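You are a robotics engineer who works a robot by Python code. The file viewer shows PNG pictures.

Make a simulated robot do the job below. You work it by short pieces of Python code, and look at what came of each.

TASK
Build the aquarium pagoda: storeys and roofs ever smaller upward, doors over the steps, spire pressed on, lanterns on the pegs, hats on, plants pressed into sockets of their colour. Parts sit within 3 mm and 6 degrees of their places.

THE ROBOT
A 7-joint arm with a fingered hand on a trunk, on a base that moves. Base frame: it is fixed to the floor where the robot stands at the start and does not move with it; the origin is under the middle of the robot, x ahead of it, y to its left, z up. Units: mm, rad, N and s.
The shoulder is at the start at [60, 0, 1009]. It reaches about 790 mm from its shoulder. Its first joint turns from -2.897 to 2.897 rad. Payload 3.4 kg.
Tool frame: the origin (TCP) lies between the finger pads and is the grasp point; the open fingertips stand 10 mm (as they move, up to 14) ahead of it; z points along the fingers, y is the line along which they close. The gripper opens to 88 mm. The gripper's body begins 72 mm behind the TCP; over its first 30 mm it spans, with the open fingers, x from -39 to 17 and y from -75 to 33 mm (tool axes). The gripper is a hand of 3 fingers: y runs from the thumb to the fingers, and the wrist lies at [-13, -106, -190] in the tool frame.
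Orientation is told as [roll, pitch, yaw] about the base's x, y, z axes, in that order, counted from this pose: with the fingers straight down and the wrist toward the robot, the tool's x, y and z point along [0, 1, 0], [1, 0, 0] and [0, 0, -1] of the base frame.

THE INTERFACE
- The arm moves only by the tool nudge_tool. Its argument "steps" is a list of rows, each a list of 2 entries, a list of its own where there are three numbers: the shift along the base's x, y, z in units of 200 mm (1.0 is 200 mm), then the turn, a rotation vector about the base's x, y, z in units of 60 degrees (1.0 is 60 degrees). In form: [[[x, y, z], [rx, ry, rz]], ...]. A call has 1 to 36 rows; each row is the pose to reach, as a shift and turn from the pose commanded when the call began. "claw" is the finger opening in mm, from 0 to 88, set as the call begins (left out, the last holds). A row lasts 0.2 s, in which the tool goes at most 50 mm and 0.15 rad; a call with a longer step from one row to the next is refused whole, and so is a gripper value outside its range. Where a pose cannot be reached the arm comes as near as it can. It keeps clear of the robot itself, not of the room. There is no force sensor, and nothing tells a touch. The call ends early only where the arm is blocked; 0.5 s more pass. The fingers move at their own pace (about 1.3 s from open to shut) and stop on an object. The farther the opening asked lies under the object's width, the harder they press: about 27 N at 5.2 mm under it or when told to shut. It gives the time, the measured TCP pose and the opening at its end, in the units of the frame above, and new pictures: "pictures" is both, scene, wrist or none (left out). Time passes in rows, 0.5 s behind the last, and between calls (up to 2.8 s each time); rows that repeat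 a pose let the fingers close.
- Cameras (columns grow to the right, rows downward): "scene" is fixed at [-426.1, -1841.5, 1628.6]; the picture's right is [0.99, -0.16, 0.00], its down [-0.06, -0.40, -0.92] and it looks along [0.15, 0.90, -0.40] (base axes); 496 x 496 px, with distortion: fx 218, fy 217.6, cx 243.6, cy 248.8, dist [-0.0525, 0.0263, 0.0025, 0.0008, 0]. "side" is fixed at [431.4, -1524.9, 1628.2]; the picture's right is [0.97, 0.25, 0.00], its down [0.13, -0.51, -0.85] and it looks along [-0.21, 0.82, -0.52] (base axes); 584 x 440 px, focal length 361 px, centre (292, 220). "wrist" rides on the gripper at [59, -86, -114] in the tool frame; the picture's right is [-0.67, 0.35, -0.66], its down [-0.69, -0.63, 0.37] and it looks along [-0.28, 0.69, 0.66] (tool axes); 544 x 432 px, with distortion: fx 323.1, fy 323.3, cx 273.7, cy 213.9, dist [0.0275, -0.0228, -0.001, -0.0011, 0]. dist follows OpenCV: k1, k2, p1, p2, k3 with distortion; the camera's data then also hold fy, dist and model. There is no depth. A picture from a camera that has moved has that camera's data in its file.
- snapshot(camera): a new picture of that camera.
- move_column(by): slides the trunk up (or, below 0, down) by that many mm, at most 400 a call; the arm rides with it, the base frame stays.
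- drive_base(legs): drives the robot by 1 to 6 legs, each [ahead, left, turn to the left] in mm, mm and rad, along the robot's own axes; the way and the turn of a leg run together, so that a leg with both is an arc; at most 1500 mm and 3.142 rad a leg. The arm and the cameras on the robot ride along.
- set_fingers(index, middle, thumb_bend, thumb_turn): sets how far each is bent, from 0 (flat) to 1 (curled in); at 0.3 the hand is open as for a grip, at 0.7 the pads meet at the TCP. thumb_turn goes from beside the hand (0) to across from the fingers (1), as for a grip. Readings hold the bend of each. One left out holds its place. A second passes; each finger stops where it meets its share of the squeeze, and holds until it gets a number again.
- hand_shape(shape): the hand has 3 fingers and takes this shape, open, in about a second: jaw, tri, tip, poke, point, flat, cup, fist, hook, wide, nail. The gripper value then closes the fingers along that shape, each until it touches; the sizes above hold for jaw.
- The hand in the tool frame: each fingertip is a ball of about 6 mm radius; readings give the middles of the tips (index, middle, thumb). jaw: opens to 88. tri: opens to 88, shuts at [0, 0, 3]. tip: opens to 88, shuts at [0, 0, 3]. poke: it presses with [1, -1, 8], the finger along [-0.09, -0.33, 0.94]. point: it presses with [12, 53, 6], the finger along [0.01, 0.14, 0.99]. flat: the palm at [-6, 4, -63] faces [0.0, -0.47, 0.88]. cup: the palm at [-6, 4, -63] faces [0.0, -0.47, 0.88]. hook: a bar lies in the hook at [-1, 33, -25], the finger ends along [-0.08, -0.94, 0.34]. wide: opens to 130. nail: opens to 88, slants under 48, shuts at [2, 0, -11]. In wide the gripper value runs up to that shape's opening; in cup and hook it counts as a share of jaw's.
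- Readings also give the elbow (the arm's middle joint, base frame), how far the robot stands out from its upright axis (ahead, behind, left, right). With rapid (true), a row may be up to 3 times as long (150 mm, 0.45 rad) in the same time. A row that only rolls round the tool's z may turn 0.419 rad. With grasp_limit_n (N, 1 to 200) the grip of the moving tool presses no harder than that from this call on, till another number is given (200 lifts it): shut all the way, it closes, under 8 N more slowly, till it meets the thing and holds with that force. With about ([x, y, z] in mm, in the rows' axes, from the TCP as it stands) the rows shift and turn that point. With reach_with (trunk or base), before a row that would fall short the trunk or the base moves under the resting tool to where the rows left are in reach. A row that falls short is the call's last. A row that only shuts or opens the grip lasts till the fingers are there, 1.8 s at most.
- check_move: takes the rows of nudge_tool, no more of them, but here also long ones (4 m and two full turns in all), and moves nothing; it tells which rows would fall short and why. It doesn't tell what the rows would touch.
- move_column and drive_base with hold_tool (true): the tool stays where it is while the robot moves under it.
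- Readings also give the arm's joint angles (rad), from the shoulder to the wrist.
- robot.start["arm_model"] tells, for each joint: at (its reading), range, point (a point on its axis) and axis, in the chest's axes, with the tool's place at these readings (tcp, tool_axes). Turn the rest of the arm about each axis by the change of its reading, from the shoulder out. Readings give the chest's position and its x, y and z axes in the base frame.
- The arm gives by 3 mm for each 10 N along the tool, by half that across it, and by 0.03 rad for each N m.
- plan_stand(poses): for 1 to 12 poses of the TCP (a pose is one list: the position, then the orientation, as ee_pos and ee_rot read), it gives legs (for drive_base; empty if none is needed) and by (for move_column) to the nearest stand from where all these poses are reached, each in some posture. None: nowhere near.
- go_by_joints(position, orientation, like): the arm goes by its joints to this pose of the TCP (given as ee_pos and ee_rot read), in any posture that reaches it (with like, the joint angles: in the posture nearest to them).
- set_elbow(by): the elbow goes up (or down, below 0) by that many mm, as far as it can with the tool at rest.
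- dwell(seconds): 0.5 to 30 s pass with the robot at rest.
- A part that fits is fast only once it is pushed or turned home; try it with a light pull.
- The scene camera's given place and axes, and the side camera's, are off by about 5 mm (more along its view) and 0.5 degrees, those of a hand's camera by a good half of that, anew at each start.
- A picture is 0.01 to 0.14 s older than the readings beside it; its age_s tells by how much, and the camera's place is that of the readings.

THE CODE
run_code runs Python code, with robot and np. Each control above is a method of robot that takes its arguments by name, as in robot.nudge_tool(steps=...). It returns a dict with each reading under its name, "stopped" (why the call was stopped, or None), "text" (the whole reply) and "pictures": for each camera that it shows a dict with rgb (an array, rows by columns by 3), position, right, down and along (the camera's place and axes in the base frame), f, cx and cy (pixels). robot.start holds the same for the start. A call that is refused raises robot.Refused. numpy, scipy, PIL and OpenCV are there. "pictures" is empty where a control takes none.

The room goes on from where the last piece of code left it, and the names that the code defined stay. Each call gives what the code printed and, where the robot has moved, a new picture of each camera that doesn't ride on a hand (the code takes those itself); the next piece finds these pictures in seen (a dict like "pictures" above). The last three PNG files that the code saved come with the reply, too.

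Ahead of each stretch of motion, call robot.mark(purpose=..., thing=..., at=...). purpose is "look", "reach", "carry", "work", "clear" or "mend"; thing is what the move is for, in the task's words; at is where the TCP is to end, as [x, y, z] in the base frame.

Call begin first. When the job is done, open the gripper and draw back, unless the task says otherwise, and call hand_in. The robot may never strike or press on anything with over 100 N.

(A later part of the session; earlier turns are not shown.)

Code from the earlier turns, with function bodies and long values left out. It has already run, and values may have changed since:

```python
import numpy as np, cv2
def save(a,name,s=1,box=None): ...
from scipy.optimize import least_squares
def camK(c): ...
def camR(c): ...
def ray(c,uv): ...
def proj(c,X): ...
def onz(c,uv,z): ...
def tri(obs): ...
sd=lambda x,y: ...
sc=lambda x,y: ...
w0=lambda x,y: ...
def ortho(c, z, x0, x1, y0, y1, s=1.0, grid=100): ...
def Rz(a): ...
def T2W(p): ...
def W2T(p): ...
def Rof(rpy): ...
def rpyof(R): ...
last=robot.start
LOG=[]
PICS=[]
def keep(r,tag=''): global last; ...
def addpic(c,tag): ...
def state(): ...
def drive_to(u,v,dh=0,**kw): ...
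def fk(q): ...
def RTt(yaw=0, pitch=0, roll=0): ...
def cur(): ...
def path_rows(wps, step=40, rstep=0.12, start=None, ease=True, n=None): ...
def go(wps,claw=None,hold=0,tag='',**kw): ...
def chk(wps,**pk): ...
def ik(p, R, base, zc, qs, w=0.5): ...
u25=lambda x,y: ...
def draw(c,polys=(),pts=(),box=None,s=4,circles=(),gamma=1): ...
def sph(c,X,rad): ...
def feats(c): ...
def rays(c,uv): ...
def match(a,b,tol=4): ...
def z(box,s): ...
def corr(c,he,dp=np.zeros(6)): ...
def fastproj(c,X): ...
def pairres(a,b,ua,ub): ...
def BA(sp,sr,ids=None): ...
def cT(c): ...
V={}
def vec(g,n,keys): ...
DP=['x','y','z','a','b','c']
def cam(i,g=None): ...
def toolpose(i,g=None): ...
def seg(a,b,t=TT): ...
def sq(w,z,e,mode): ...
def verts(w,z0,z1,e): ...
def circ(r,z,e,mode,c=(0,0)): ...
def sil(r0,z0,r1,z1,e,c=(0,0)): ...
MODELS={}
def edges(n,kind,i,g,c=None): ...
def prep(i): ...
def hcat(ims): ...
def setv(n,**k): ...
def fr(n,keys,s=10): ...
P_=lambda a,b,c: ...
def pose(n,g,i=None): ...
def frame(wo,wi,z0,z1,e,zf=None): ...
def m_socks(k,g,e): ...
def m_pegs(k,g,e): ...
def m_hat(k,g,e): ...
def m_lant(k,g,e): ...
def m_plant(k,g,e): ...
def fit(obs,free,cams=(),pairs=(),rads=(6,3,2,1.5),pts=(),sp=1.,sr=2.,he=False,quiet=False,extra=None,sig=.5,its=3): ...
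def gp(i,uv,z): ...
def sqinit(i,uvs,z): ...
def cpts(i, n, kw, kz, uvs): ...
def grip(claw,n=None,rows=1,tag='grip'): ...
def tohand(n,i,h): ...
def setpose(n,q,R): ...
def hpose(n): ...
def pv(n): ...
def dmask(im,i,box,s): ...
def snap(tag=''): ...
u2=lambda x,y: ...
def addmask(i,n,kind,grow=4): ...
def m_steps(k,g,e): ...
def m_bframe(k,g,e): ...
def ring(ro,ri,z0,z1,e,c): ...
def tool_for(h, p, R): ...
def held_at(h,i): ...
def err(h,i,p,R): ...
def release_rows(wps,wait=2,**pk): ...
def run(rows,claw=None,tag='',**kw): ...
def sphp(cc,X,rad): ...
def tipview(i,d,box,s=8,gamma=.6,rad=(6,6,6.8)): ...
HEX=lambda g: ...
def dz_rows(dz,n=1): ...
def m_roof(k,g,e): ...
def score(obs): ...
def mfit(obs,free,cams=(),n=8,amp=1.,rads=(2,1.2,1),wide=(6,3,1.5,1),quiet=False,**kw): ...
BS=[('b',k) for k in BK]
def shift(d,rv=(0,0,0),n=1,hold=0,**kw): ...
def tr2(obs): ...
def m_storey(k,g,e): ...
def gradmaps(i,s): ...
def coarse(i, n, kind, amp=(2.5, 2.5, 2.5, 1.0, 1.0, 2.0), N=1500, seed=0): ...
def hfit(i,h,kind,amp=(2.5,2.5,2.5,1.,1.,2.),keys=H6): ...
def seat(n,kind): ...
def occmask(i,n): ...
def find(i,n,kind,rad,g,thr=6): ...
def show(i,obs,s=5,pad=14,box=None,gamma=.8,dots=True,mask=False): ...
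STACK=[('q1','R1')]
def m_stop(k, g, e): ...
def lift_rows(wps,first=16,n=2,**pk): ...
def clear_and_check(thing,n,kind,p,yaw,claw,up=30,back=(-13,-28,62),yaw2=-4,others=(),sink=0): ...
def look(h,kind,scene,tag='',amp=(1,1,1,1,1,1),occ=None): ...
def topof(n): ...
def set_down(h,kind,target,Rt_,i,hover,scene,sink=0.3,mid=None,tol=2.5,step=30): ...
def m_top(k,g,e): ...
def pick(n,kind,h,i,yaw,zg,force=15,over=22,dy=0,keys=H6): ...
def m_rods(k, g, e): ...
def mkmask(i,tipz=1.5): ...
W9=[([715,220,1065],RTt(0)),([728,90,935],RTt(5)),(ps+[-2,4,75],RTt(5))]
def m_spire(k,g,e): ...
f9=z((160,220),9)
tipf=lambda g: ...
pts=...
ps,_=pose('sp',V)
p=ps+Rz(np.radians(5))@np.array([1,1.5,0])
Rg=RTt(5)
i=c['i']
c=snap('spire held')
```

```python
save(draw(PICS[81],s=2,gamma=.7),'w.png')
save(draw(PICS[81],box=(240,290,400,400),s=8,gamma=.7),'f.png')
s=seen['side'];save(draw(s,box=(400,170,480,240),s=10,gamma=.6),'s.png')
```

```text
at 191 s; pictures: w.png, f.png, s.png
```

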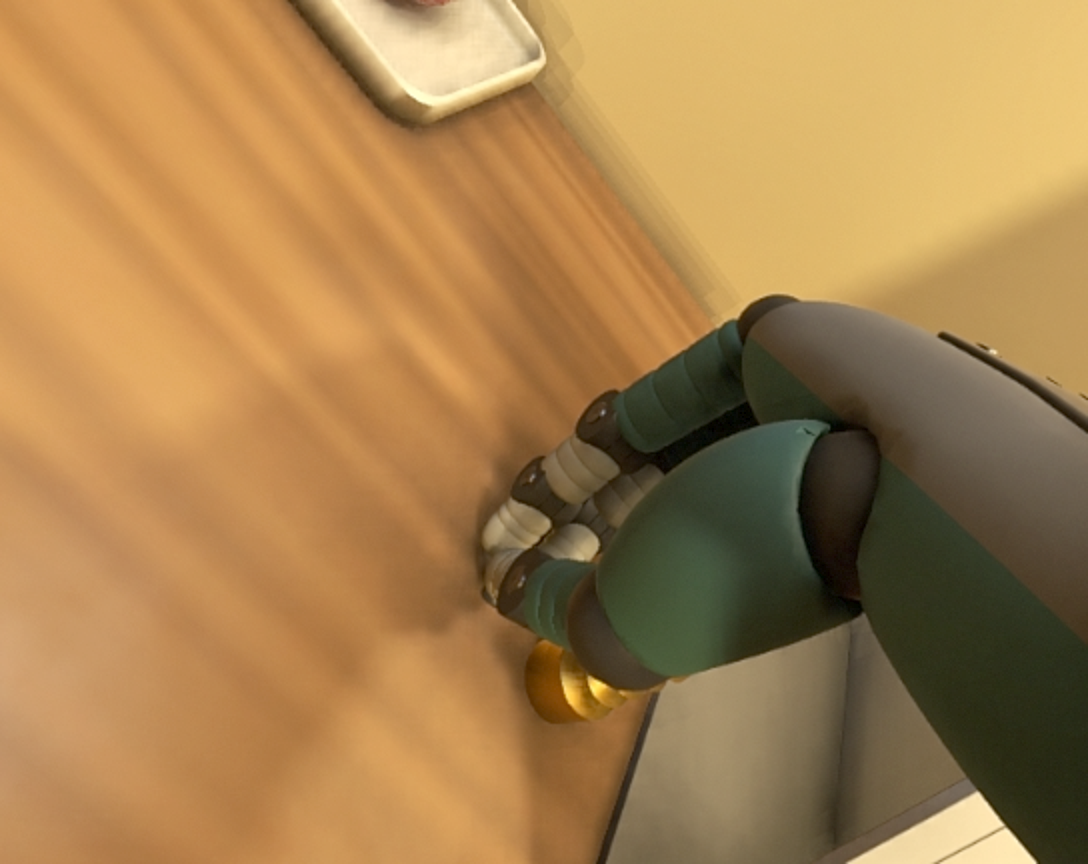

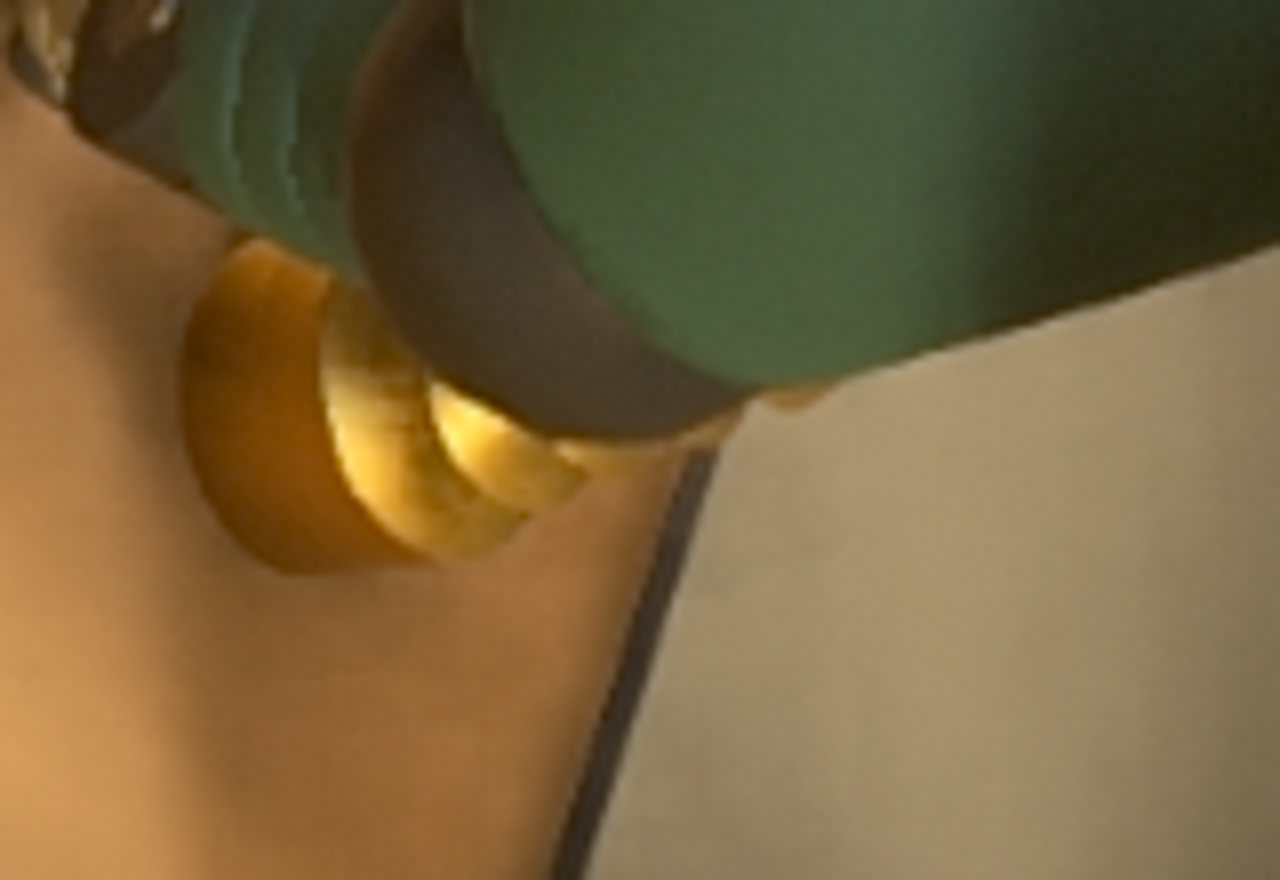

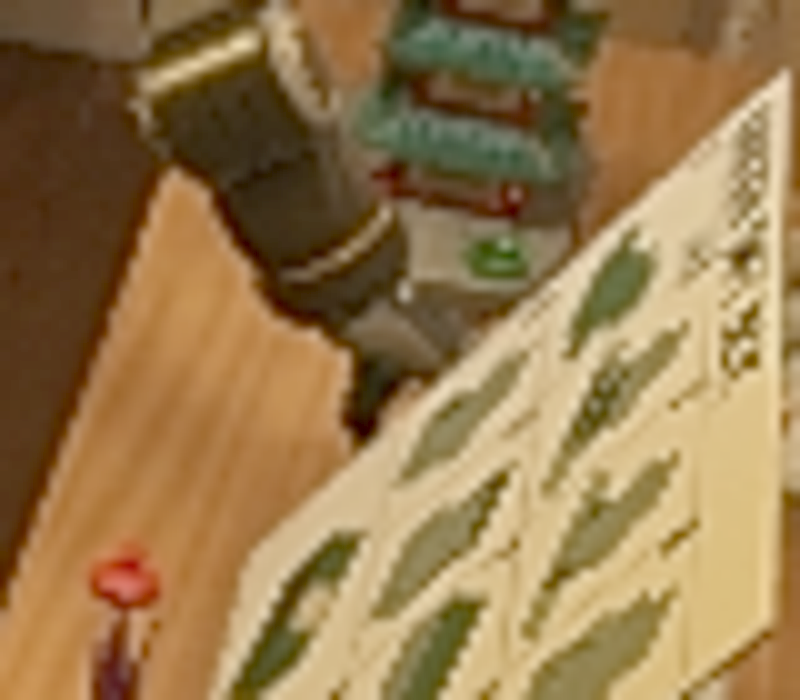

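```python
f8=z((240,290),8)
for k in DP: V['c81.'+k]=V['c80.'+k]
q=np.array([gp(81,f8(*p),V['T.z']) for p in[(215,270),(178,370),(195,480),(275,572)]])
s=least_squares(lambda c:np.linalg.norm(q[:,:2]-c,axis=1)-9.4,q[:,:2].mean(0)+[4,-4]);print(s.x,s.fun)
setv('sp2',x=s.x[0],y=s.x[1]);PICS[81]['mask']=np.zeros((432,544),'u1');PICS[81]['mask'][:322]=255;PICS[81]['mask'][:345,292:]=255
fit([(81,'sp2','SP')],fr('sp2','x y',3),rads=(2,1.2,1))
save(show(81,[('sp2','SP')],8),'f.png')
# card's left edge and its foot sheet
print('foot sheet',gp(81,u2(650,700),783),gp(81,u2(603,860),783),gp(79,u2(640,497),783),gp(79,u2(428,860),783))
print('card corner top',tr2([(2,u25(856,317)),(9,u2(991,264))]),'foot',gp(54,u2(99,233),783.5))
def oncard(i,uv):
    o,v=ray(cam(i),uv);t=(674+.573*(o[2]-782)-o[0])/(v[0]-.573*v[2]);return o+t*v
print('edge',oncard(79,u2(560,850)),oncard(79,u2(885,655)),oncard(54,u2(275,3)),oncard(2,u25(640,505)))
```

```text
[726.4  46.2] [ 0.  -0.  -0.   0.1]
sp2.x=726.46(0.1) sp2.y=46.10(0.1)
81:sp2:30/0.13
box (247, 301, 370, 375) s 8
foot sheet [741.7  18.2 783. ] [702.7  16.7 783. ] [868.6   3.9 783. ] [697.1  16.7 783. ]
card corner top (array([ 827.2,   16.2, 1045.7]), [0.2, 0.2]) foot [678.2  17.5 783.5]
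edge [703.2  15.6 832.9] [746.3  15.8 908.2] [715.2  16.9 853.9] [757.2  16.9 927.1]
at 191 s; pictures: f.png
```

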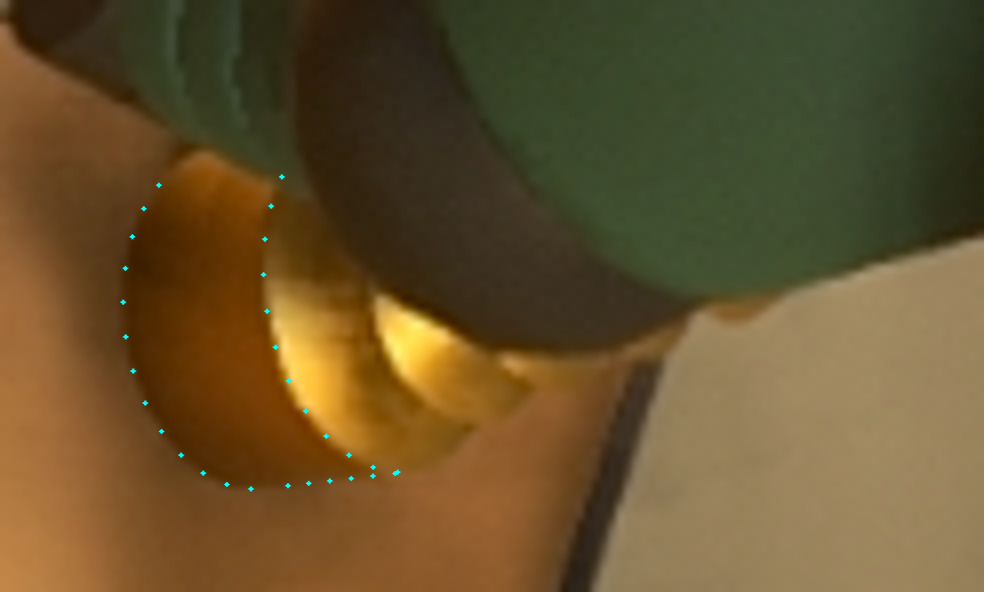

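```python
for j in(79,80,81): print(PICS[j]['read']['fingertips'])
a=tipview(80,[0,0,0],(205,215,325,345),s=6,rad=(6,6,6));b=tipview(81,[0,0,0],(225,215,325,320),s=7,rad=(6,6,6))
save(hcat([a,b]),'f.png')
ft=np.array([l[1]['fingertips'] for l in LOG if 'fingertips' in l[1]]);gap=np.array([l[1]['finger_gap'] for l in LOG if 'fingertips' in l[1]])
ft,ii=np.unique(ft.reshape(len(ft),-1),axis=0,return_index=True);gap=gap[ii];o=np.argsort(gap)
print(np.c_[gap[o],ft[o]])
```

```text
[[5.3, 23.8, 3.0], [-9.5, 23.4, 3.3], [0.0, -24.1, 1.8]]
[[5.3, 23.8, 3.0], [-9.5, 23.4, 3.3], [0.0, -24.1, 1.8]]
[[4.8, 2.9, 1.8], [-8.8, 4.5, 0.7], [-0.4, -4.2, -0.7]]
[[  6.9   4.8   2.9   1.8  -8.8   4.5   0.7  -0.4  -4.2  -0.7]
 [ 17.7   5.3  12.4   3.3  -9.2  14.6   2.7   0.2 -17.5   1.7]
 [ 17.9   5.3  12.4   3.3  -9.2  14.6   2.7   1.  -18.6   2.6]
 [ 20.9   5.5  13.    2.9  -8.9  15.1   3.2   0.2 -17.5   1.7]
 [ 27.7   5.3  19.5   2.7  -8.7  19.7   3.2   0.2 -21.8   1.9]
 [ 28.1   4.8  20.4   3.2  -8.7  19.7   3.2   0.2 -21.8   1.9]
 [ 29.5   5.   20.5   3.5  -8.7  19.7   3.2   0.6 -21.2   2.3]
 [ 34.1   5.   21.6   2.6  -9.1  23.5   3.4   0.1 -25.1   1.5]
 [ 35.4   5.   23.1   3.8  -8.5  23.8   2.6  -1.1 -25.1   1.6]
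 [ 35.5   5.   23.1   3.8  -8.5  23.8   2.6   0.3 -25.    2.2]
 [ 35.8   5.   23.1   3.8  -9.1  23.6   3.7   0.3 -25.    2.2]
 [ 36.    5.3  23.8   3.   -9.5  23.4   3.3   0.  -24.1   1.8]
 [ 36.9   5.   23.1   3.8  -8.5  23.8   2.6  -0.2 -24.8   1.7]
 [ 37.6   4.6  25.    3.6  -8.7  25.1   3.4   0.3 -24.9   1.8]
 [ 38.2   5.6  25.7   3.8  -9.9  25.7   3.9   0.4 -27.2   2.8]
 [ 38.2   5.6  25.7   3.8  -9.9  25.7   3.9   1.5 -27.4   2. ]
 [ 38.3   4.9  24.6   4.   -9.6  24.4   2.7  -0.2 -25.3   2.3]
 [ 38.5   5.5  25.4   3.6 -10.   26.    2.5  -0.3 -27.    3.2]
 [ 38.5   5.8  25.5   2.7 -10.   26.    2.5   0.1 -26.1   1.8]
 [ 41.1   5.1  26.7   2.5  -9.9  25.9   3.2   1.1 -28.3   3.4]
 [ 41.4   5.1  25.4   3.4  -9.5  25.1   3.2   0.1 -29.5   3.5]
 [ 42.9   5.8  27.2   2.5 -10.3  27.4   3.5   0.5 -29.3   2. ]
 [ 44.7   4.6  28.7   4.3  -8.6  29.8   3.    0.5 -29.9   1.8]
 [ 44.7   4.   28.5   2.4  -8.6  29.8   3.    0.3 -30.2   2.8]
 [ 45.1   5.6  29.2   2.8  -9.1  28.5   3.    0.1 -29.9   2.8]
 [ 47.3   5.1  27.8   4.8  -9.9  28.2   2.8  -0.4 -31.4   3.3]
 [ 49.3   5.9  28.7   3.3  -8.9  29.5   3.   -0.4 -31.4   3.3]
 [ 49.8   5.   30.4   3.   -8.9  31.6   3.3  -0.3 -31.7   2.9]
 [ 50.9   5.6  30.2   3.6  -9.2  31.9   4.    0.2 -32.7   1.9]
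 [ 53.4   5.   33.    2.5  -8.7  32.3   3.3   0.2 -33.1   2.4]
 [ 53.6   4.3  34.1   3.7  -8.8  34.5   2.7  -0.3 -33.5   2.7]
 [ 53.9   4.1  33.    3.4  -8.8  34.5   2.6  -0.2 -34.6   1.6]
 [ 54.    4.1  33.    3.4  -8.8  34.5   2.6   0.3 -35.4   2. ]
 [ 56.    4.7  33.4   3.2  -9.2  33.7   3.7   0.  -36.1   3.5]
 [ 56.6   5.   34.4   5.   -9.3  34.6   3.5   0.1 -31.5   2.4]
 [ 56.9   4.3  34.1   3.7  -8.6  35.1   3.1  -0.7 -34.8   2.1]
 [ 59.8   5.   34.4   5.   -9.3  34.6   3.5  -0.6 -30.9   3.7]
 [ 60.3   4.6  35.1   4.7  -9.3  34.6   3.5   1.4 -30.4   3.6]
 [ 61.5   5.1  36.1   2.7 -10.2  37.    3.1   0.4 -37.9   1.7]
 [ 62.6   6.5  36.9   4.1 -10.7  37.4   4.1   0.  -37.8   3.2]
 [ 68.7   4.8  40.2   3.7  -9.5  39.1   3.4   0.6 -40.6   4. ]
 [ 71.8   5.3  41.5   4.3  -8.9  41.3   2.3   0.6 -43.4   1.7]
 [ 72.4   5.2  42.4   3.8  -9.3  42.2   2.9  -0.4 -42.9   1.6]
 [ 78.4   5.   44.4   3.   -8.6  44.9   3.6  -0.3 -45.8   3.1]
 [ 79.1   4.7  43.8   3.7  -9.4  44.4   3.8  -0.2 -47.5   2.2]
 [ 87.6   4.5  48.6   2.6  -9.3  49.9   1.9  -0.2 -50.6   0.8]]
at 191 s; pictures: f.png
```

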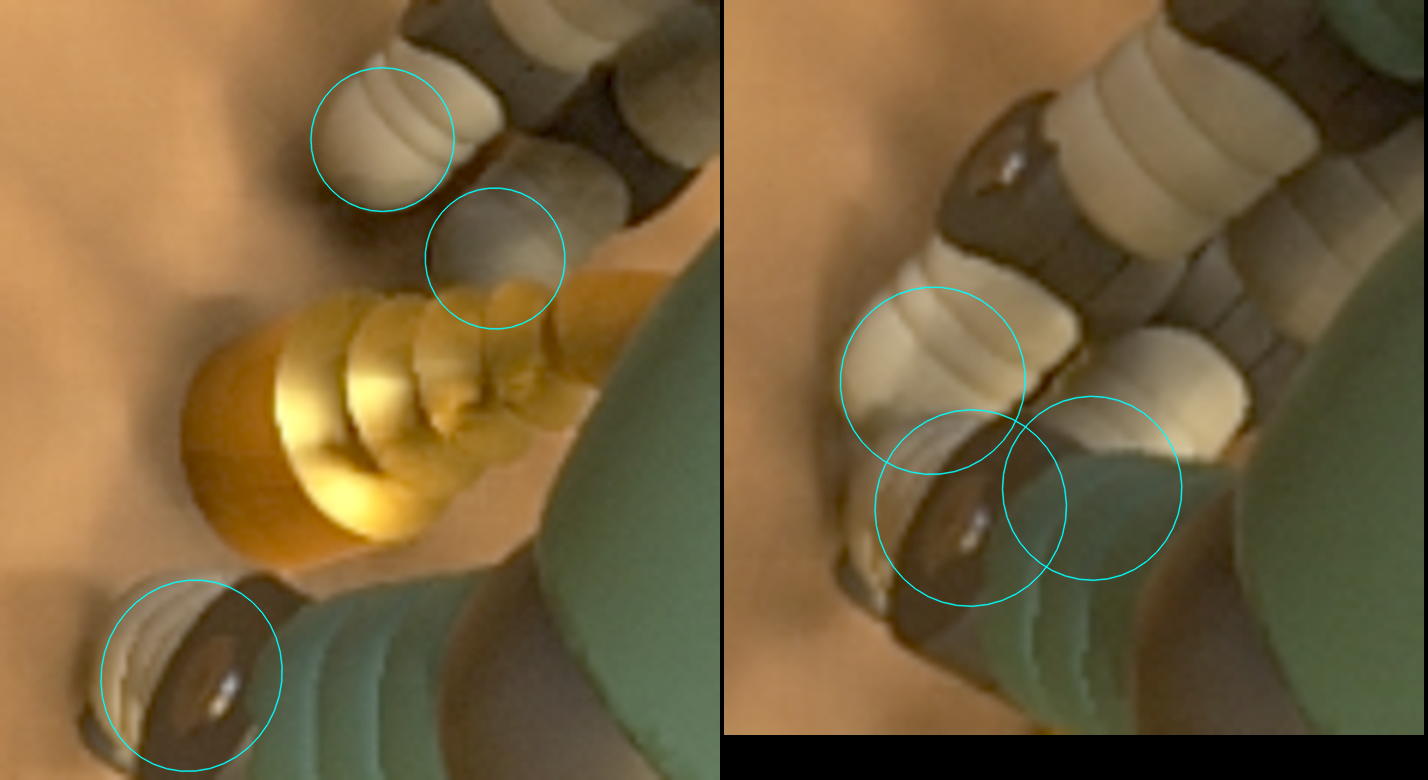

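```python
def boxpts(lo,hi,n=9):
    g=np.meshgrid(*[np.linspace(a,b,n) for a,b in zip(lo,hi)]);return np.stack([x.ravel() for x in g],1)
def cardd(X):
    nrm=np.array([-1,0,.573]);nrm/=np.linalg.norm(nrm);d=(X-np.array([675,0,782]))@nrm
    dv=np.maximum(0,np.maximum(X[:,1]-16.5,-404-X[:,1]));return np.hypot(np.where(d>0,d,np.minimum(0,d+3)),dv)
BODYP=boxpts([-39,-75,-102],[17,33,-72],15);FING=boxpts([-24,-50,-72],[20,52,-25],11)
ps2,_=pose('sp2',V)
for yaw in(-10,0,10,20):
    for roll in(-10,-14,-18):
        R=RTt(yaw,-2,roll);p=ps2+[0,0,11.5];tips=np.array([[5,13,3.2],[-9,13,3.1],[0,-15,2]])@R.T
        print(yaw,roll,'body %.1f fingers %.1f'%(cardd(p+BODYP@R.T).min(),cardd(p+FING@R.T).min()),'tip heights',tips[:,2]+11.5,'wrist',p+R@[-13,-106,-190])
```

```text
-10 -10 body 2.8 fingers 14.3 tip heights [ 7.9 10.5  9. ] wrist [619.1  85.5 978.7]
-10 -14 body 8.3 fingers 16.2 tip heights [ 7.6 11.1  9. ] wrist [621.5  98.5 976.8]
-10 -18 body 13.8 fingers 18.3 tip heights [ 7.4 11.8  9.1] wrist [623.8 111.3 974. ]
0 -10 body 3.7 fingers 10.4 tip heights [ 7.9 10.5  9. ] wrist [613.9  66.3 978.7]
0 -14 body 9.2 fingers 12.5 tip heights [ 7.6 11.1  9. ] wrist [614.   79.5 976.8]
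0 -18 body 14.8 fingers 14.7 tip heights [ 7.4 11.8  9.1] wrist [614.1  92.4 974. ]
10 -10 body 3.7 fingers 5.3 tip heights [ 7.9 10.5  9. ] wrist [612.1  46.4 978.7]
10 -14 body 9.1 fingers 7.3 tip heights [ 7.6 11.1  9. ] wrist [609.9  59.4 976.8]
10 -18 body 14.7 fingers 9.4 tip heights [ 7.4 11.8  9.1] wrist [607.7  72.2 974. ]
20 -10 body 2.4 fingers 1.8 tip heights [ 7.9 10.5  9. ] wrist [613.8  26.6 978.7]
20 -14 body 7.6 fingers 3.3 tip heights [ 7.6 11.1  9. ] wrist [609.4  39.  976.8]
20 -18 body 13.2 fingers 4.8 tip heights [ 7.4 11.8  9.1] wrist [605.   51.2 974. ]
at 191 s; pictures: none, as the robot has not moved
```

```python
RS=RTt(-4,-2,-13);gS=ps2+Rz(np.radians(-4))@np.array([.7,1.2,0])
robot.mark(purpose='mend',thing='spire',at=T2W(gS+[0,0,11]).tolist())
tp,Rt=toolpose(81)
go([(tp+[0,0,45],RTt(3,0,-4)),(gS+[0,4,68],RS)],start=(tp,Rt),claw=33,step=30)
c=snap('spire hover2');i=c['i']
coarse(i,'sp2','SP',(1.5,1.5,0,0,0,0));fit([(i,'sp2','SP')],fr('sp2','x y',3),rads=(2,1.2,1))
ps2,_=pose('sp2',V);print(toolpose(i)[0]-ps2)
save(show(i,[('sp2','SP')],2,box=(0,0,544,432)),'f.png')
```

```text
t 192.8 tcpT [726.4  50.1 847. ] rpyT(deg) [-13.1  -1.8  -4. ] gap 32.6 baseT [235.8 451.7] -0.1 q [0.325, 0.935, -0.808, 1.382, 1.487, 0.791, -1.71] elbowT [ 499.   354.8 1145.6] chest z 1009.1
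["joints allow a turn about the tool's z of: [0.698, -0.873]"]
pic 82
sp2.x=726.61(0.1) sp2.y=45.67(0.1)
82:sp2:51/0.17
[ 0.7  4.2 66.5]
box (0, 0, 544, 432) s 2
at 193 s; pictures: scene, side, f.png
```

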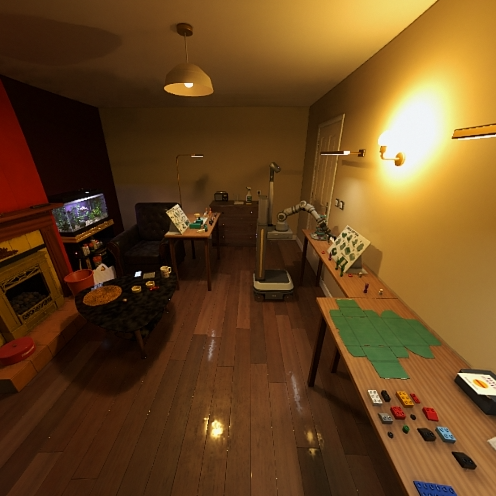

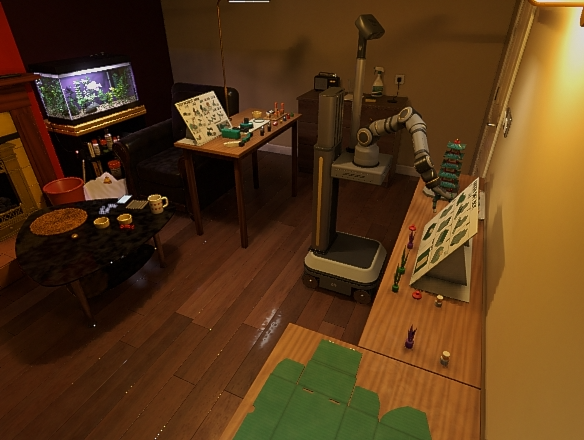

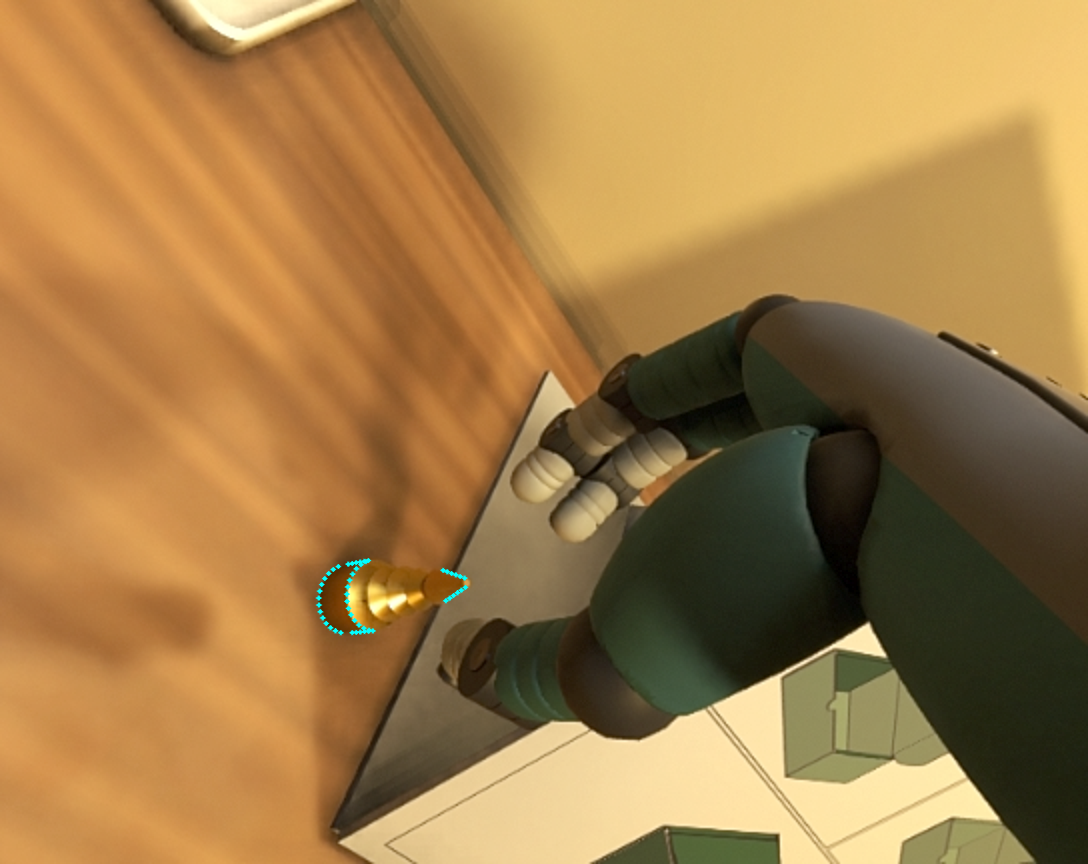

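```python
gS=ps2+Rz(np.radians(-4))@np.array([.7,1.2,0])
go([(gS+[0,0,36],RS),(gS+[0,0,11],RS)],start=toolpose(82),step=20)
c=snap('spire around2');i=c['i']
mfit([(i,'sp2','SP')],{},cams=[i],n=3)
def tipsrel(i,p):
    tp,Rt=toolpose(i);T=tp+np.array(PICS[i]['read']['fingertips'])@Rt.T-p
    yaw=rpyof(Rt)[2];print('tips rel. to the part (ahead,left,up)',(T@Rz(yaw)).round(1).tolist(),'tcp',(tp-p)@Rz(yaw))
tipsrel(i,ps2)
save(show(i,[('sp2','SP')],3,box=(150,180,544,432)),'f.png')
```

```text
t 193.9 tcpT [727.2  48.6 792.2] rpyT(deg) [-12.9  -2.2  -4. ] gap 32.7 baseT [235.8 451.7] -0.1 q [0.374, 1.033, -0.735, 1.372, 1.62, 0.738, -1.843] elbowT [ 507.4  343.1 1115.5] chest z 1005.1
["joints allow a turn about the tool's z of: [2.269, -0.873]"]
pic 83
scores [26 26  7 27 27] c83.x=0.60 c83.y=-0.29 c83.z=-0.70 c83.a=0.14 c83.b=-0.38 c83.c=0.12
tips rel. to the part (ahead,left,up) [[23.3, 5.6, 8.3], [23.0, -8.8, 11.6], [-21.8, 1.6, 8.9]] tcp [ 1.1  1.4 11.3]
box (150, 180, 544, 432) s 3
at 194 s; pictures: scene, side, f.png
```

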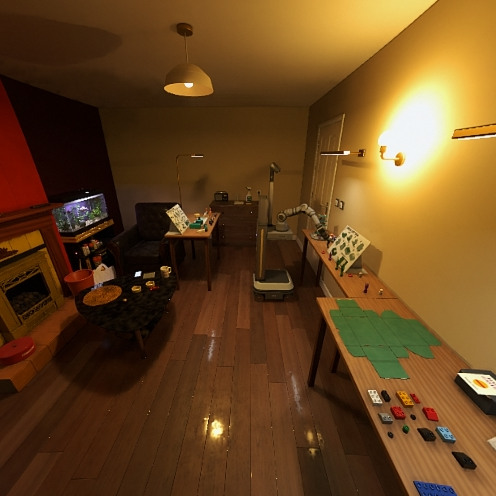

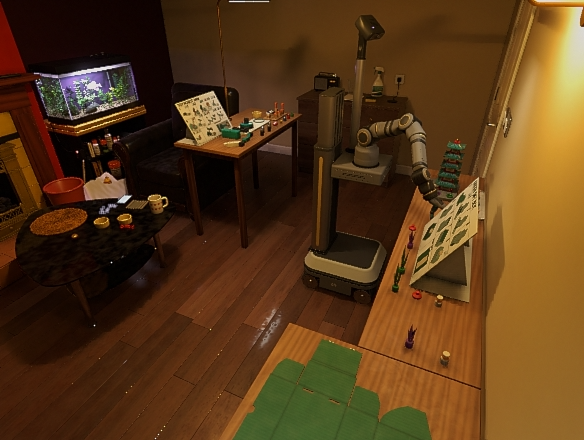

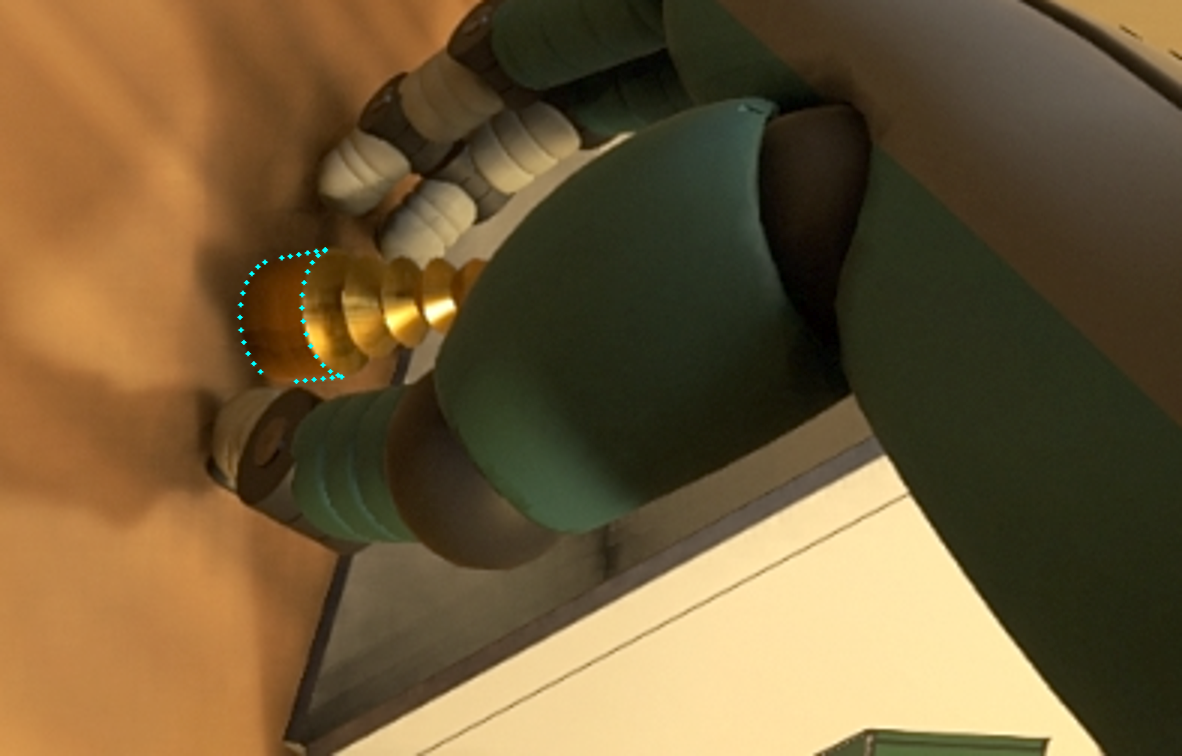

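```python
r=shift([0,-.6,-1],hold=4,claw=13,grasp_limit_n=5);print(r['fingertips'],r['bend'])
c=snap('spire held2');j=c['i']
save(draw(c,box=(200,215,330,345),s=8),'f.png')
```

```text
t 195.2 tcpT [726.5  46.8 790.7] rpyT(deg) [-12.9  -2.2  -4. ] gap 15.7 baseT [235.8 451.7] -0.1 q [0.375, 1.035, -0.731, 1.372, 1.621, 0.737, -1.845] elbowT [ 506.6  341.6 1118.4] chest z 1005.2
[[4.7, 12.5, 2.4], [-10.0, 12.2, 3.2], [-0.8, -12.7, 1.9]] [0.65, 0.65, 0.62, 1.0]
pic 84
at 195 s; pictures: scene, side, f.png
```

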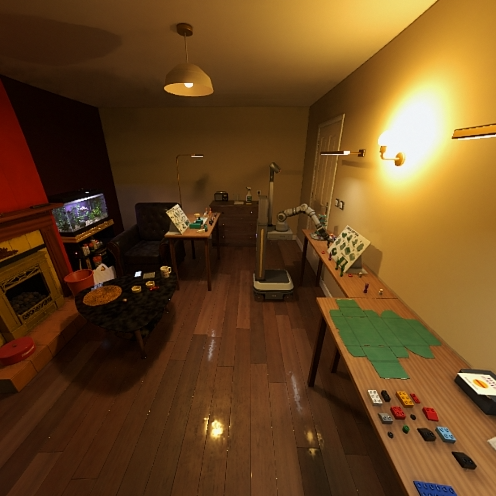

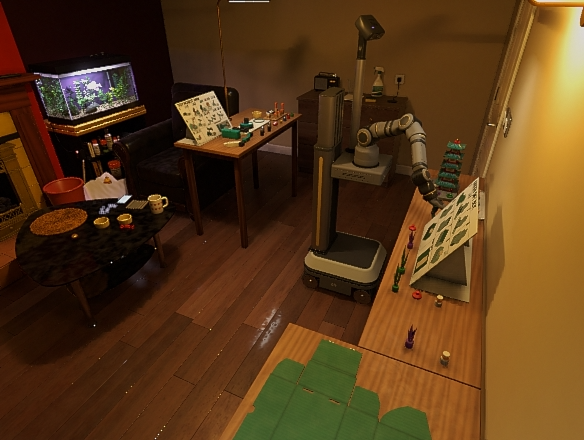

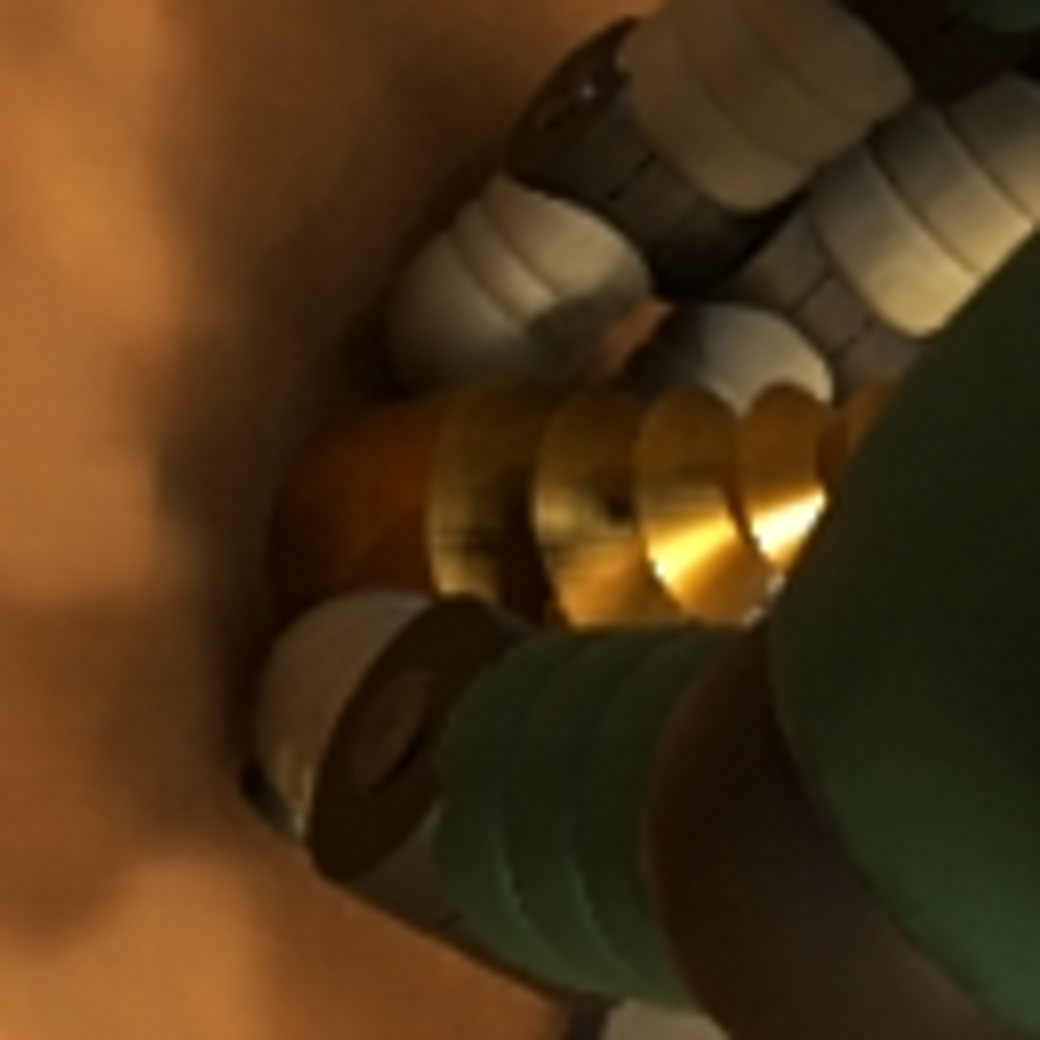

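```python
def m_spire(k,g,e):
    r=g['SP.r'];h=g['SP.h']
    out=circ(r,0,e,'front')+circ(r,h,e,'front')+sil(r,0,r,h,e)+sil(g['SP.rc'],g['SP.zc'],g['SP.rt'],g['SP.H'],e)
    for j in '123': out+=circ(g['SP.r'+j],g['SP.z'+j],e,'front')
    return out
MODELS['SP']=m_spire
setv('SP',r1=7.9,z1=18.3,r2=6.8,z2=24,r3=5.7,z3=29.5)
fit([(80,'sp','SP'),(83,'sp2','SP'),(82,'sp2','SP'),(33,'sp','SP')],fr('SP','r1 z1 r2 z2 r3 z3',1),rads=(3,2,1.2,1))
tohand('sp2',83,'H11');V['H11.z']+=1;V['H11.y']+=.5;print(pv('H11'))
KC='x y z rx ry'
def mask_small(i):
    c=PICS[i];m=np.zeros((432,544),'u1')
    cv2.fillPoly(m,[np.array([(229,300),(238,287),(258,287),(268,291),(293,290),(297,275),(312,258),(330,240),(544,200),(544,432),(330,345),(275,345),(229,318)],'i4')],255)
    cv2.fillPoly(m,[np.array([(246,262),(246,250),(270,215),(380,140),(544,200),(330,240),(310,258),(300,260)],'i4')],255)
    c['mask']=m
mask_small(84);hfit(84,'H11','SP',(1,1,1,2,2,0),keys=KC)
robot.mark(purpose='carry',thing='spire',at=T2W([729.7,409.6,1059]).tolist())
shift([0,3,25],n=3)
c=snap('spire lifted');j=c['i'];mask_small(j);print(last['fingertips'])
a=show(84,[('H11','SP')],6,box=(200,215,330,345),mask=True,gamma=.6)
hfit(j,'H11','SP',(1,1,1,2,2,0),keys=KC)
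save(hcat([a,show(j,[('H11','SP')],6,box=(200,215,330,345),gamma=.6)]),'f.png')
```

```text
SP.r1=7.37(0.1) SP.z1=17.82(0.1) SP.r2=6.39(0.1) SP.z2=23.86(0.1) SP.r3=5.30(0.1) SP.z3=29.75(0.2)
80:sp:67/0.15 83:sp2:63/0.17 82:sp2:85/0.17 33:sp:62/0.16
H11.x=-1.53 H11.y=1.66 H11.z=-10.28 H11.rx=13.07 H11.ry=2.27 H11.yaw=4.33
<string>:15: RuntimeWarning: invalid value encountered in divide
H11 scores [26, 14, 13, 45] H11.x=-0.26 H11.y=-0.46 H11.z=-11.36 H11.rx=10.30 H11.ry=3.42 H11.yaw=4.33
t 196.5 tcpT [727.1  51.  816.7] rpyT(deg) [-12.9  -2.3  -4. ] gap 14.5 baseT [235.8 451.7] -0.1 q [0.349, 0.977, -0.761, 1.393, 1.562, 0.756, -1.791] elbowT [ 503.3  352.1 1131.5] chest z 1005.2
pic 85
[[4.7, 12.5, 2.4], [-10.4, 12.3, 2.9], [-0.8, -12.7, 1.9]]
box (200, 215, 330, 345) s 6
H11 scores [45, 9, 14, 45] H11.x=-0.44 H11.y=-0.68 H11.z=-10.82 H11.rx=9.32 H11.ry=3.13 H11.yaw=4.33
box (200, 215, 330, 345) s 6
at 197 s; pictures: scene, side, f.png
```

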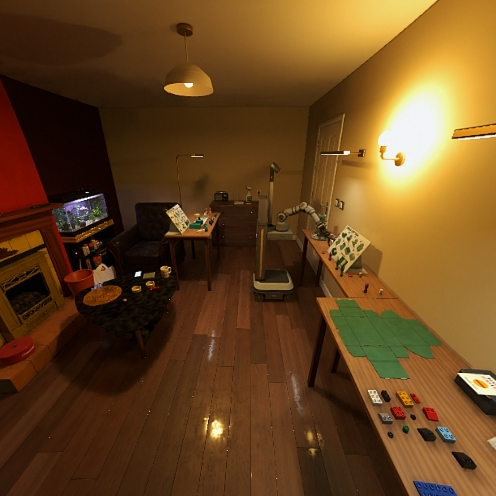

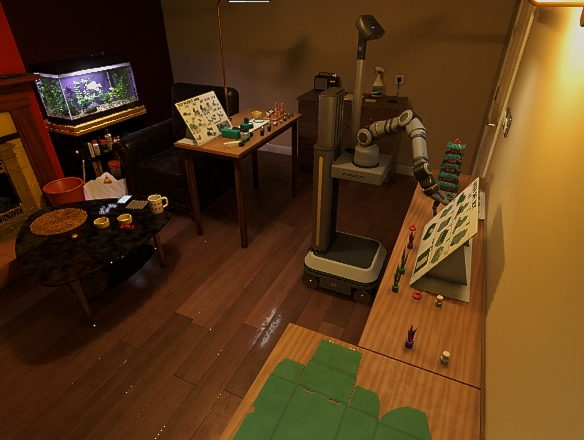

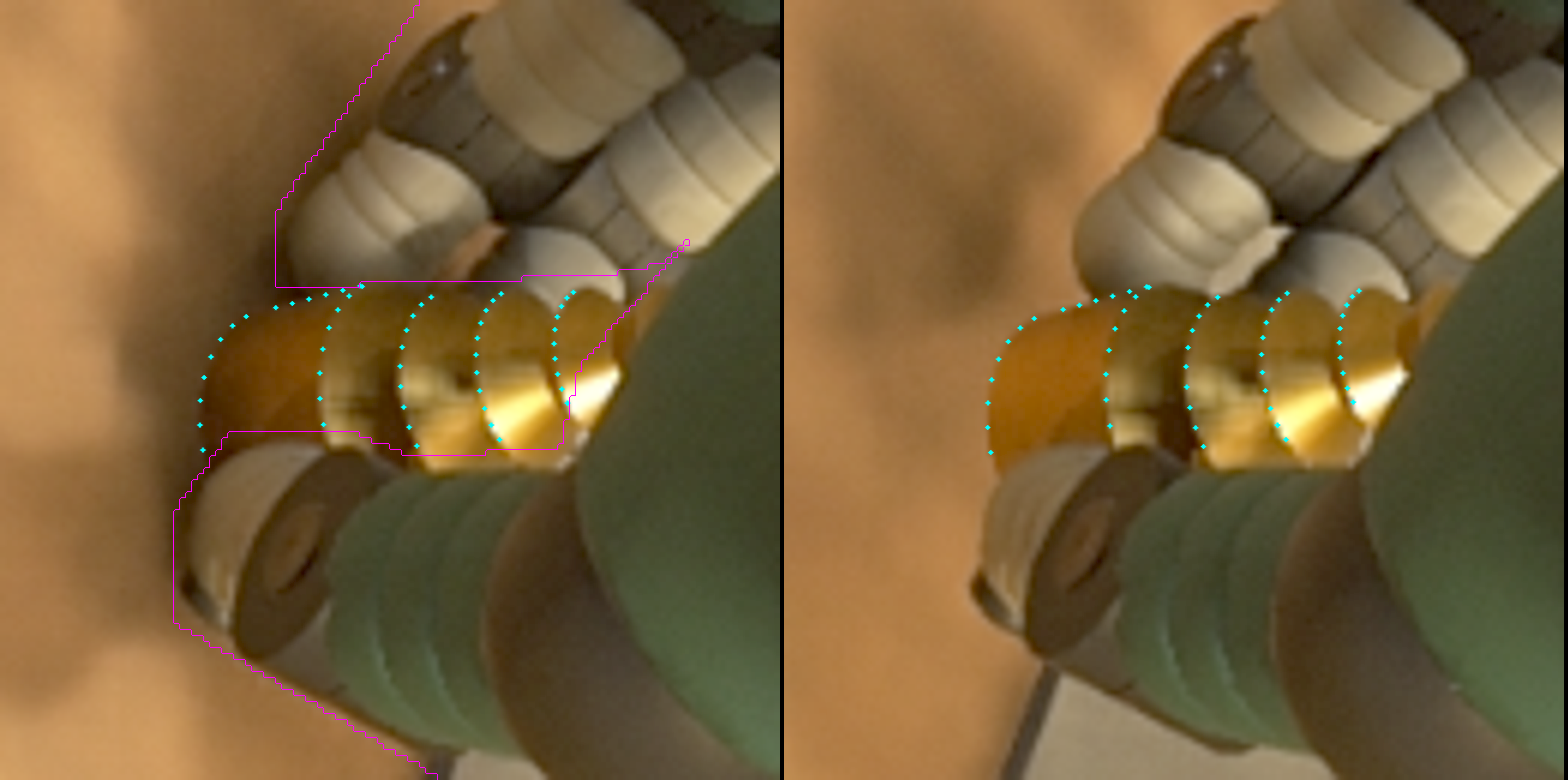

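```python
def m_peg5(k,g,e):
    r=g['PG.r'];z0=g['R5.zt'];h=g['PG.h']
    return circ(r,z0,e,'front')+sil(r,z0,r,z0+h-1,e)+circ(r,z0+h-g['PG.c'],e,'back')+circ(r-g['PG.c'],z0+h,e,'front')
MODELS['PG']=m_peg5;setv('PG',r=3.6,h=11,c=.8)
fit([(72,'r5','PG'),(78,'q5','PG'),(59,'r5','PG'),(74,'H10','PG')][:3],fr('PG','r h c',1),rads=(2,1.2,1))
pq,Rq=pose('q5',V);seatS=pq+Rq@[0,0,V['R5.zt']]
RSt=Rz(np.radians(0))
tg,Rg=tool_for('H11',seatS+[-12,-30,45],RSt);print(tg,np.degrees(rpyof(Rg)))
p,R=cur()
WA=[(p+[-3,25,70],R),([712,220,1060],Rg),(tg,Rg)]
chk(WA)
go(WA)
def look_small(h,kind,scene,tag,maskf,extra=None,amp=(.7,.7,.7,1,1,0)):
    c=snap(tag);i=c['i'];maskf(i)
    hfit(i,h,kind,amp,keys=KC)
    if extra: fit([(i,h,kind)],fr(h,KC,2),rads=(1.2,1),extra=extra)
    addmask(i,h,kind,5)
    for n,k in STACK: addmask(i,n,k,6)
    if scene: mfit([(i,n,k) for n,k in scene],{},cams=[i],n=4)
    return i
EXS=lambda g:(g['H11.x']+7.5*np.radians(g['H11.ry']))/.35
i=look_small('H11','SP',BS+STACK[:7],'spire approach',mask_small,EXS)
save(show(i,[('H11','SP'),('q5','PG')]+STACK+BS,3,box=(0,130,340,432)),'f.png')
```

```text
PG.r=3.76(0.0) PG.h=9.88(0.1) PG.c=1.18(0.1)
72:r5:54/0.26 78:q5:47/0.39 59:r5:51/0.50
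[ 717.8  382.  1103.7] [-9.3 -3.1 -4.1]
every row is in reach
fingertips at the last pose, as now bent (base frame): [[787.0, 250.0, 1101.0], [783.0, 236.0, 1103.0], [761.0, 252.0, 1101.0]]
t 200.4 tcpT [ 718.2  380.7 1105.6] rpyT(deg) [-9.5 -2.9 -4.2] gap 10.9 baseT [235.8 451.7] -0.1 q [-1.433, 0.56, -2.018, 1.751, 0.763, 0.976, -0.658] elbowT [ 343.9  570.1 1236.2] chest z 1006.2
["joints allow a turn about the tool's z of: [2.094, -0.524]"]
pic 86
H11 scores [19, 12, 16, 18] H11.x=-1.58 H11.y=0.14 H11.z=-9.97 H11.rx=10.46 H11.ry=4.90 H11.yaw=4.33
H11.x=-0.86(0.3) H11.y=-0.25(0.2) H11.z=-11.13(0.5) H11.rx=11.23(0.5) H11.ry=5.54(0.7)
86:H11:29/0.27
scores [193 194 121 189 194 182] c86.x=0.41 c86.y=-0.57 c86.z=0.17 c86.a=-0.21 c86.b=2.61 c86.c=-1.06
box (0, 130, 340, 432) s 3
at 200 s; pictures: scene, side, f.png
```

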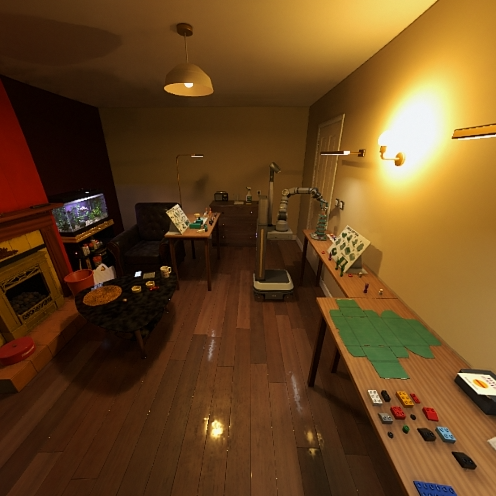

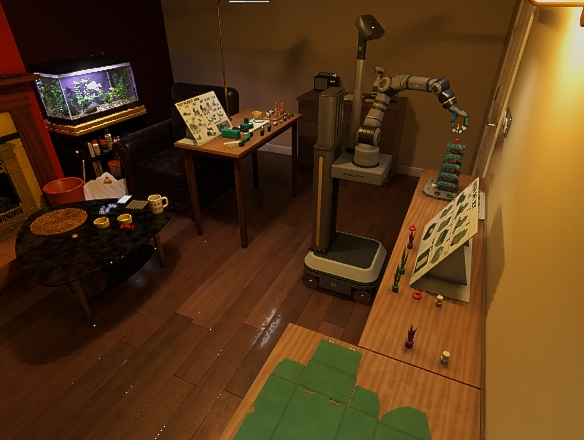

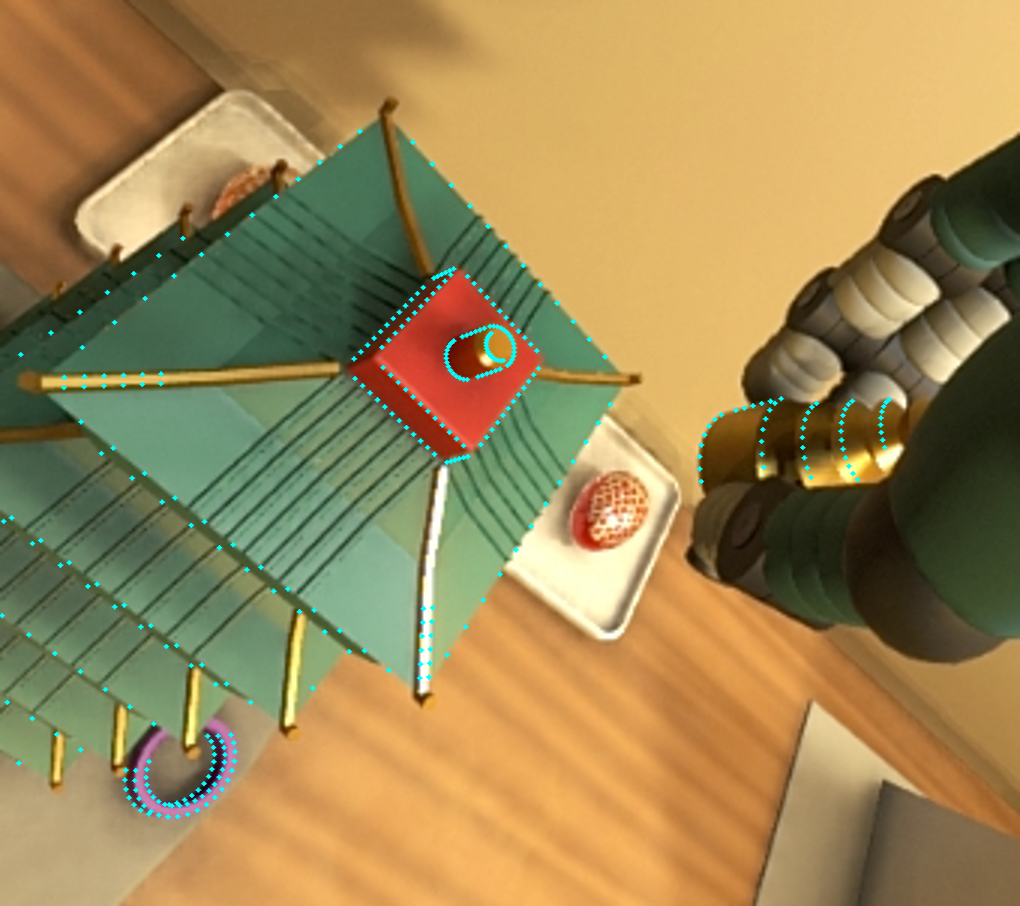

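```python
print(last['fingertips'],last['bend'])
best=None
for seed in range(8):
    setv('H11',x=-.5,y=-.7,z=-10.8,rx=9.3,ry=3.1)
    coarse(86,'H11','SP',(1.5,1.5,1,4,4,0),N=3000,seed=seed);V['H11.yaw']=4.33
    fit([(86,'H11','SP')],fr('H11',KC,3),rads=(1.5,1.2,1),quiet=True);s=score([(86,'H11','SP')]);print(int(s),pv('H11'))
    if best is None or s>best[0]: best=(s,{k:v for k,v in V.items() if k.startswith('H11.')})
V.update(best[1])
save(hcat([draw(PICS[85],box=(220,235,320,325),s=8,gamma=.6),show(86,[('H11','SP')],8,box=(220,235,320,325),gamma=.6)]),'f.png')
```

```text
[[4.2, 11.3, 3.1], [-9.0, 12.4, 3.6], [-0.3, -13.9, 3.1]] [0.65, 0.64, 0.65, 1.0]
10 H11.x=0.09 H11.y=-4.40 H11.z=-12.45 H11.rx=3.12 H11.ry=5.58 H11.yaw=4.33
10 H11.x=-0.82 H11.y=-0.80 H11.z=-9.24 H11.rx=7.06 H11.ry=4.03 H11.yaw=4.33
15 H11.x=0.57 H11.y=-0.38 H11.z=-12.72 H11.rx=6.61 H11.ry=6.25 H11.yaw=4.33
17 H11.x=3.74 H11.y=0.57 H11.z=-10.97 H11.rx=9.91 H11.ry=-5.29 H11.yaw=4.33
10 H11.x=-1.51 H11.y=-0.18 H11.z=-10.28 H11.rx=-1.70 H11.ry=2.22 H11.yaw=4.33
25 H11.x=-1.85 H11.y=-0.12 H11.z=-9.64 H11.rx=6.27 H11.ry=5.98 H11.yaw=4.33
14 H11.x=-3.79 H11.y=1.51 H11.z=-8.04 H11.rx=14.74 H11.ry=11.37 H11.yaw=4.33
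12 H11.x=-1.72 H11.y=0.41 H11.z=-11.43 H11.rx=19.85 H11.ry=6.33 H11.yaw=4.33
box (220, 235, 320, 325) s 8
at 200 s; pictures: f.png
```

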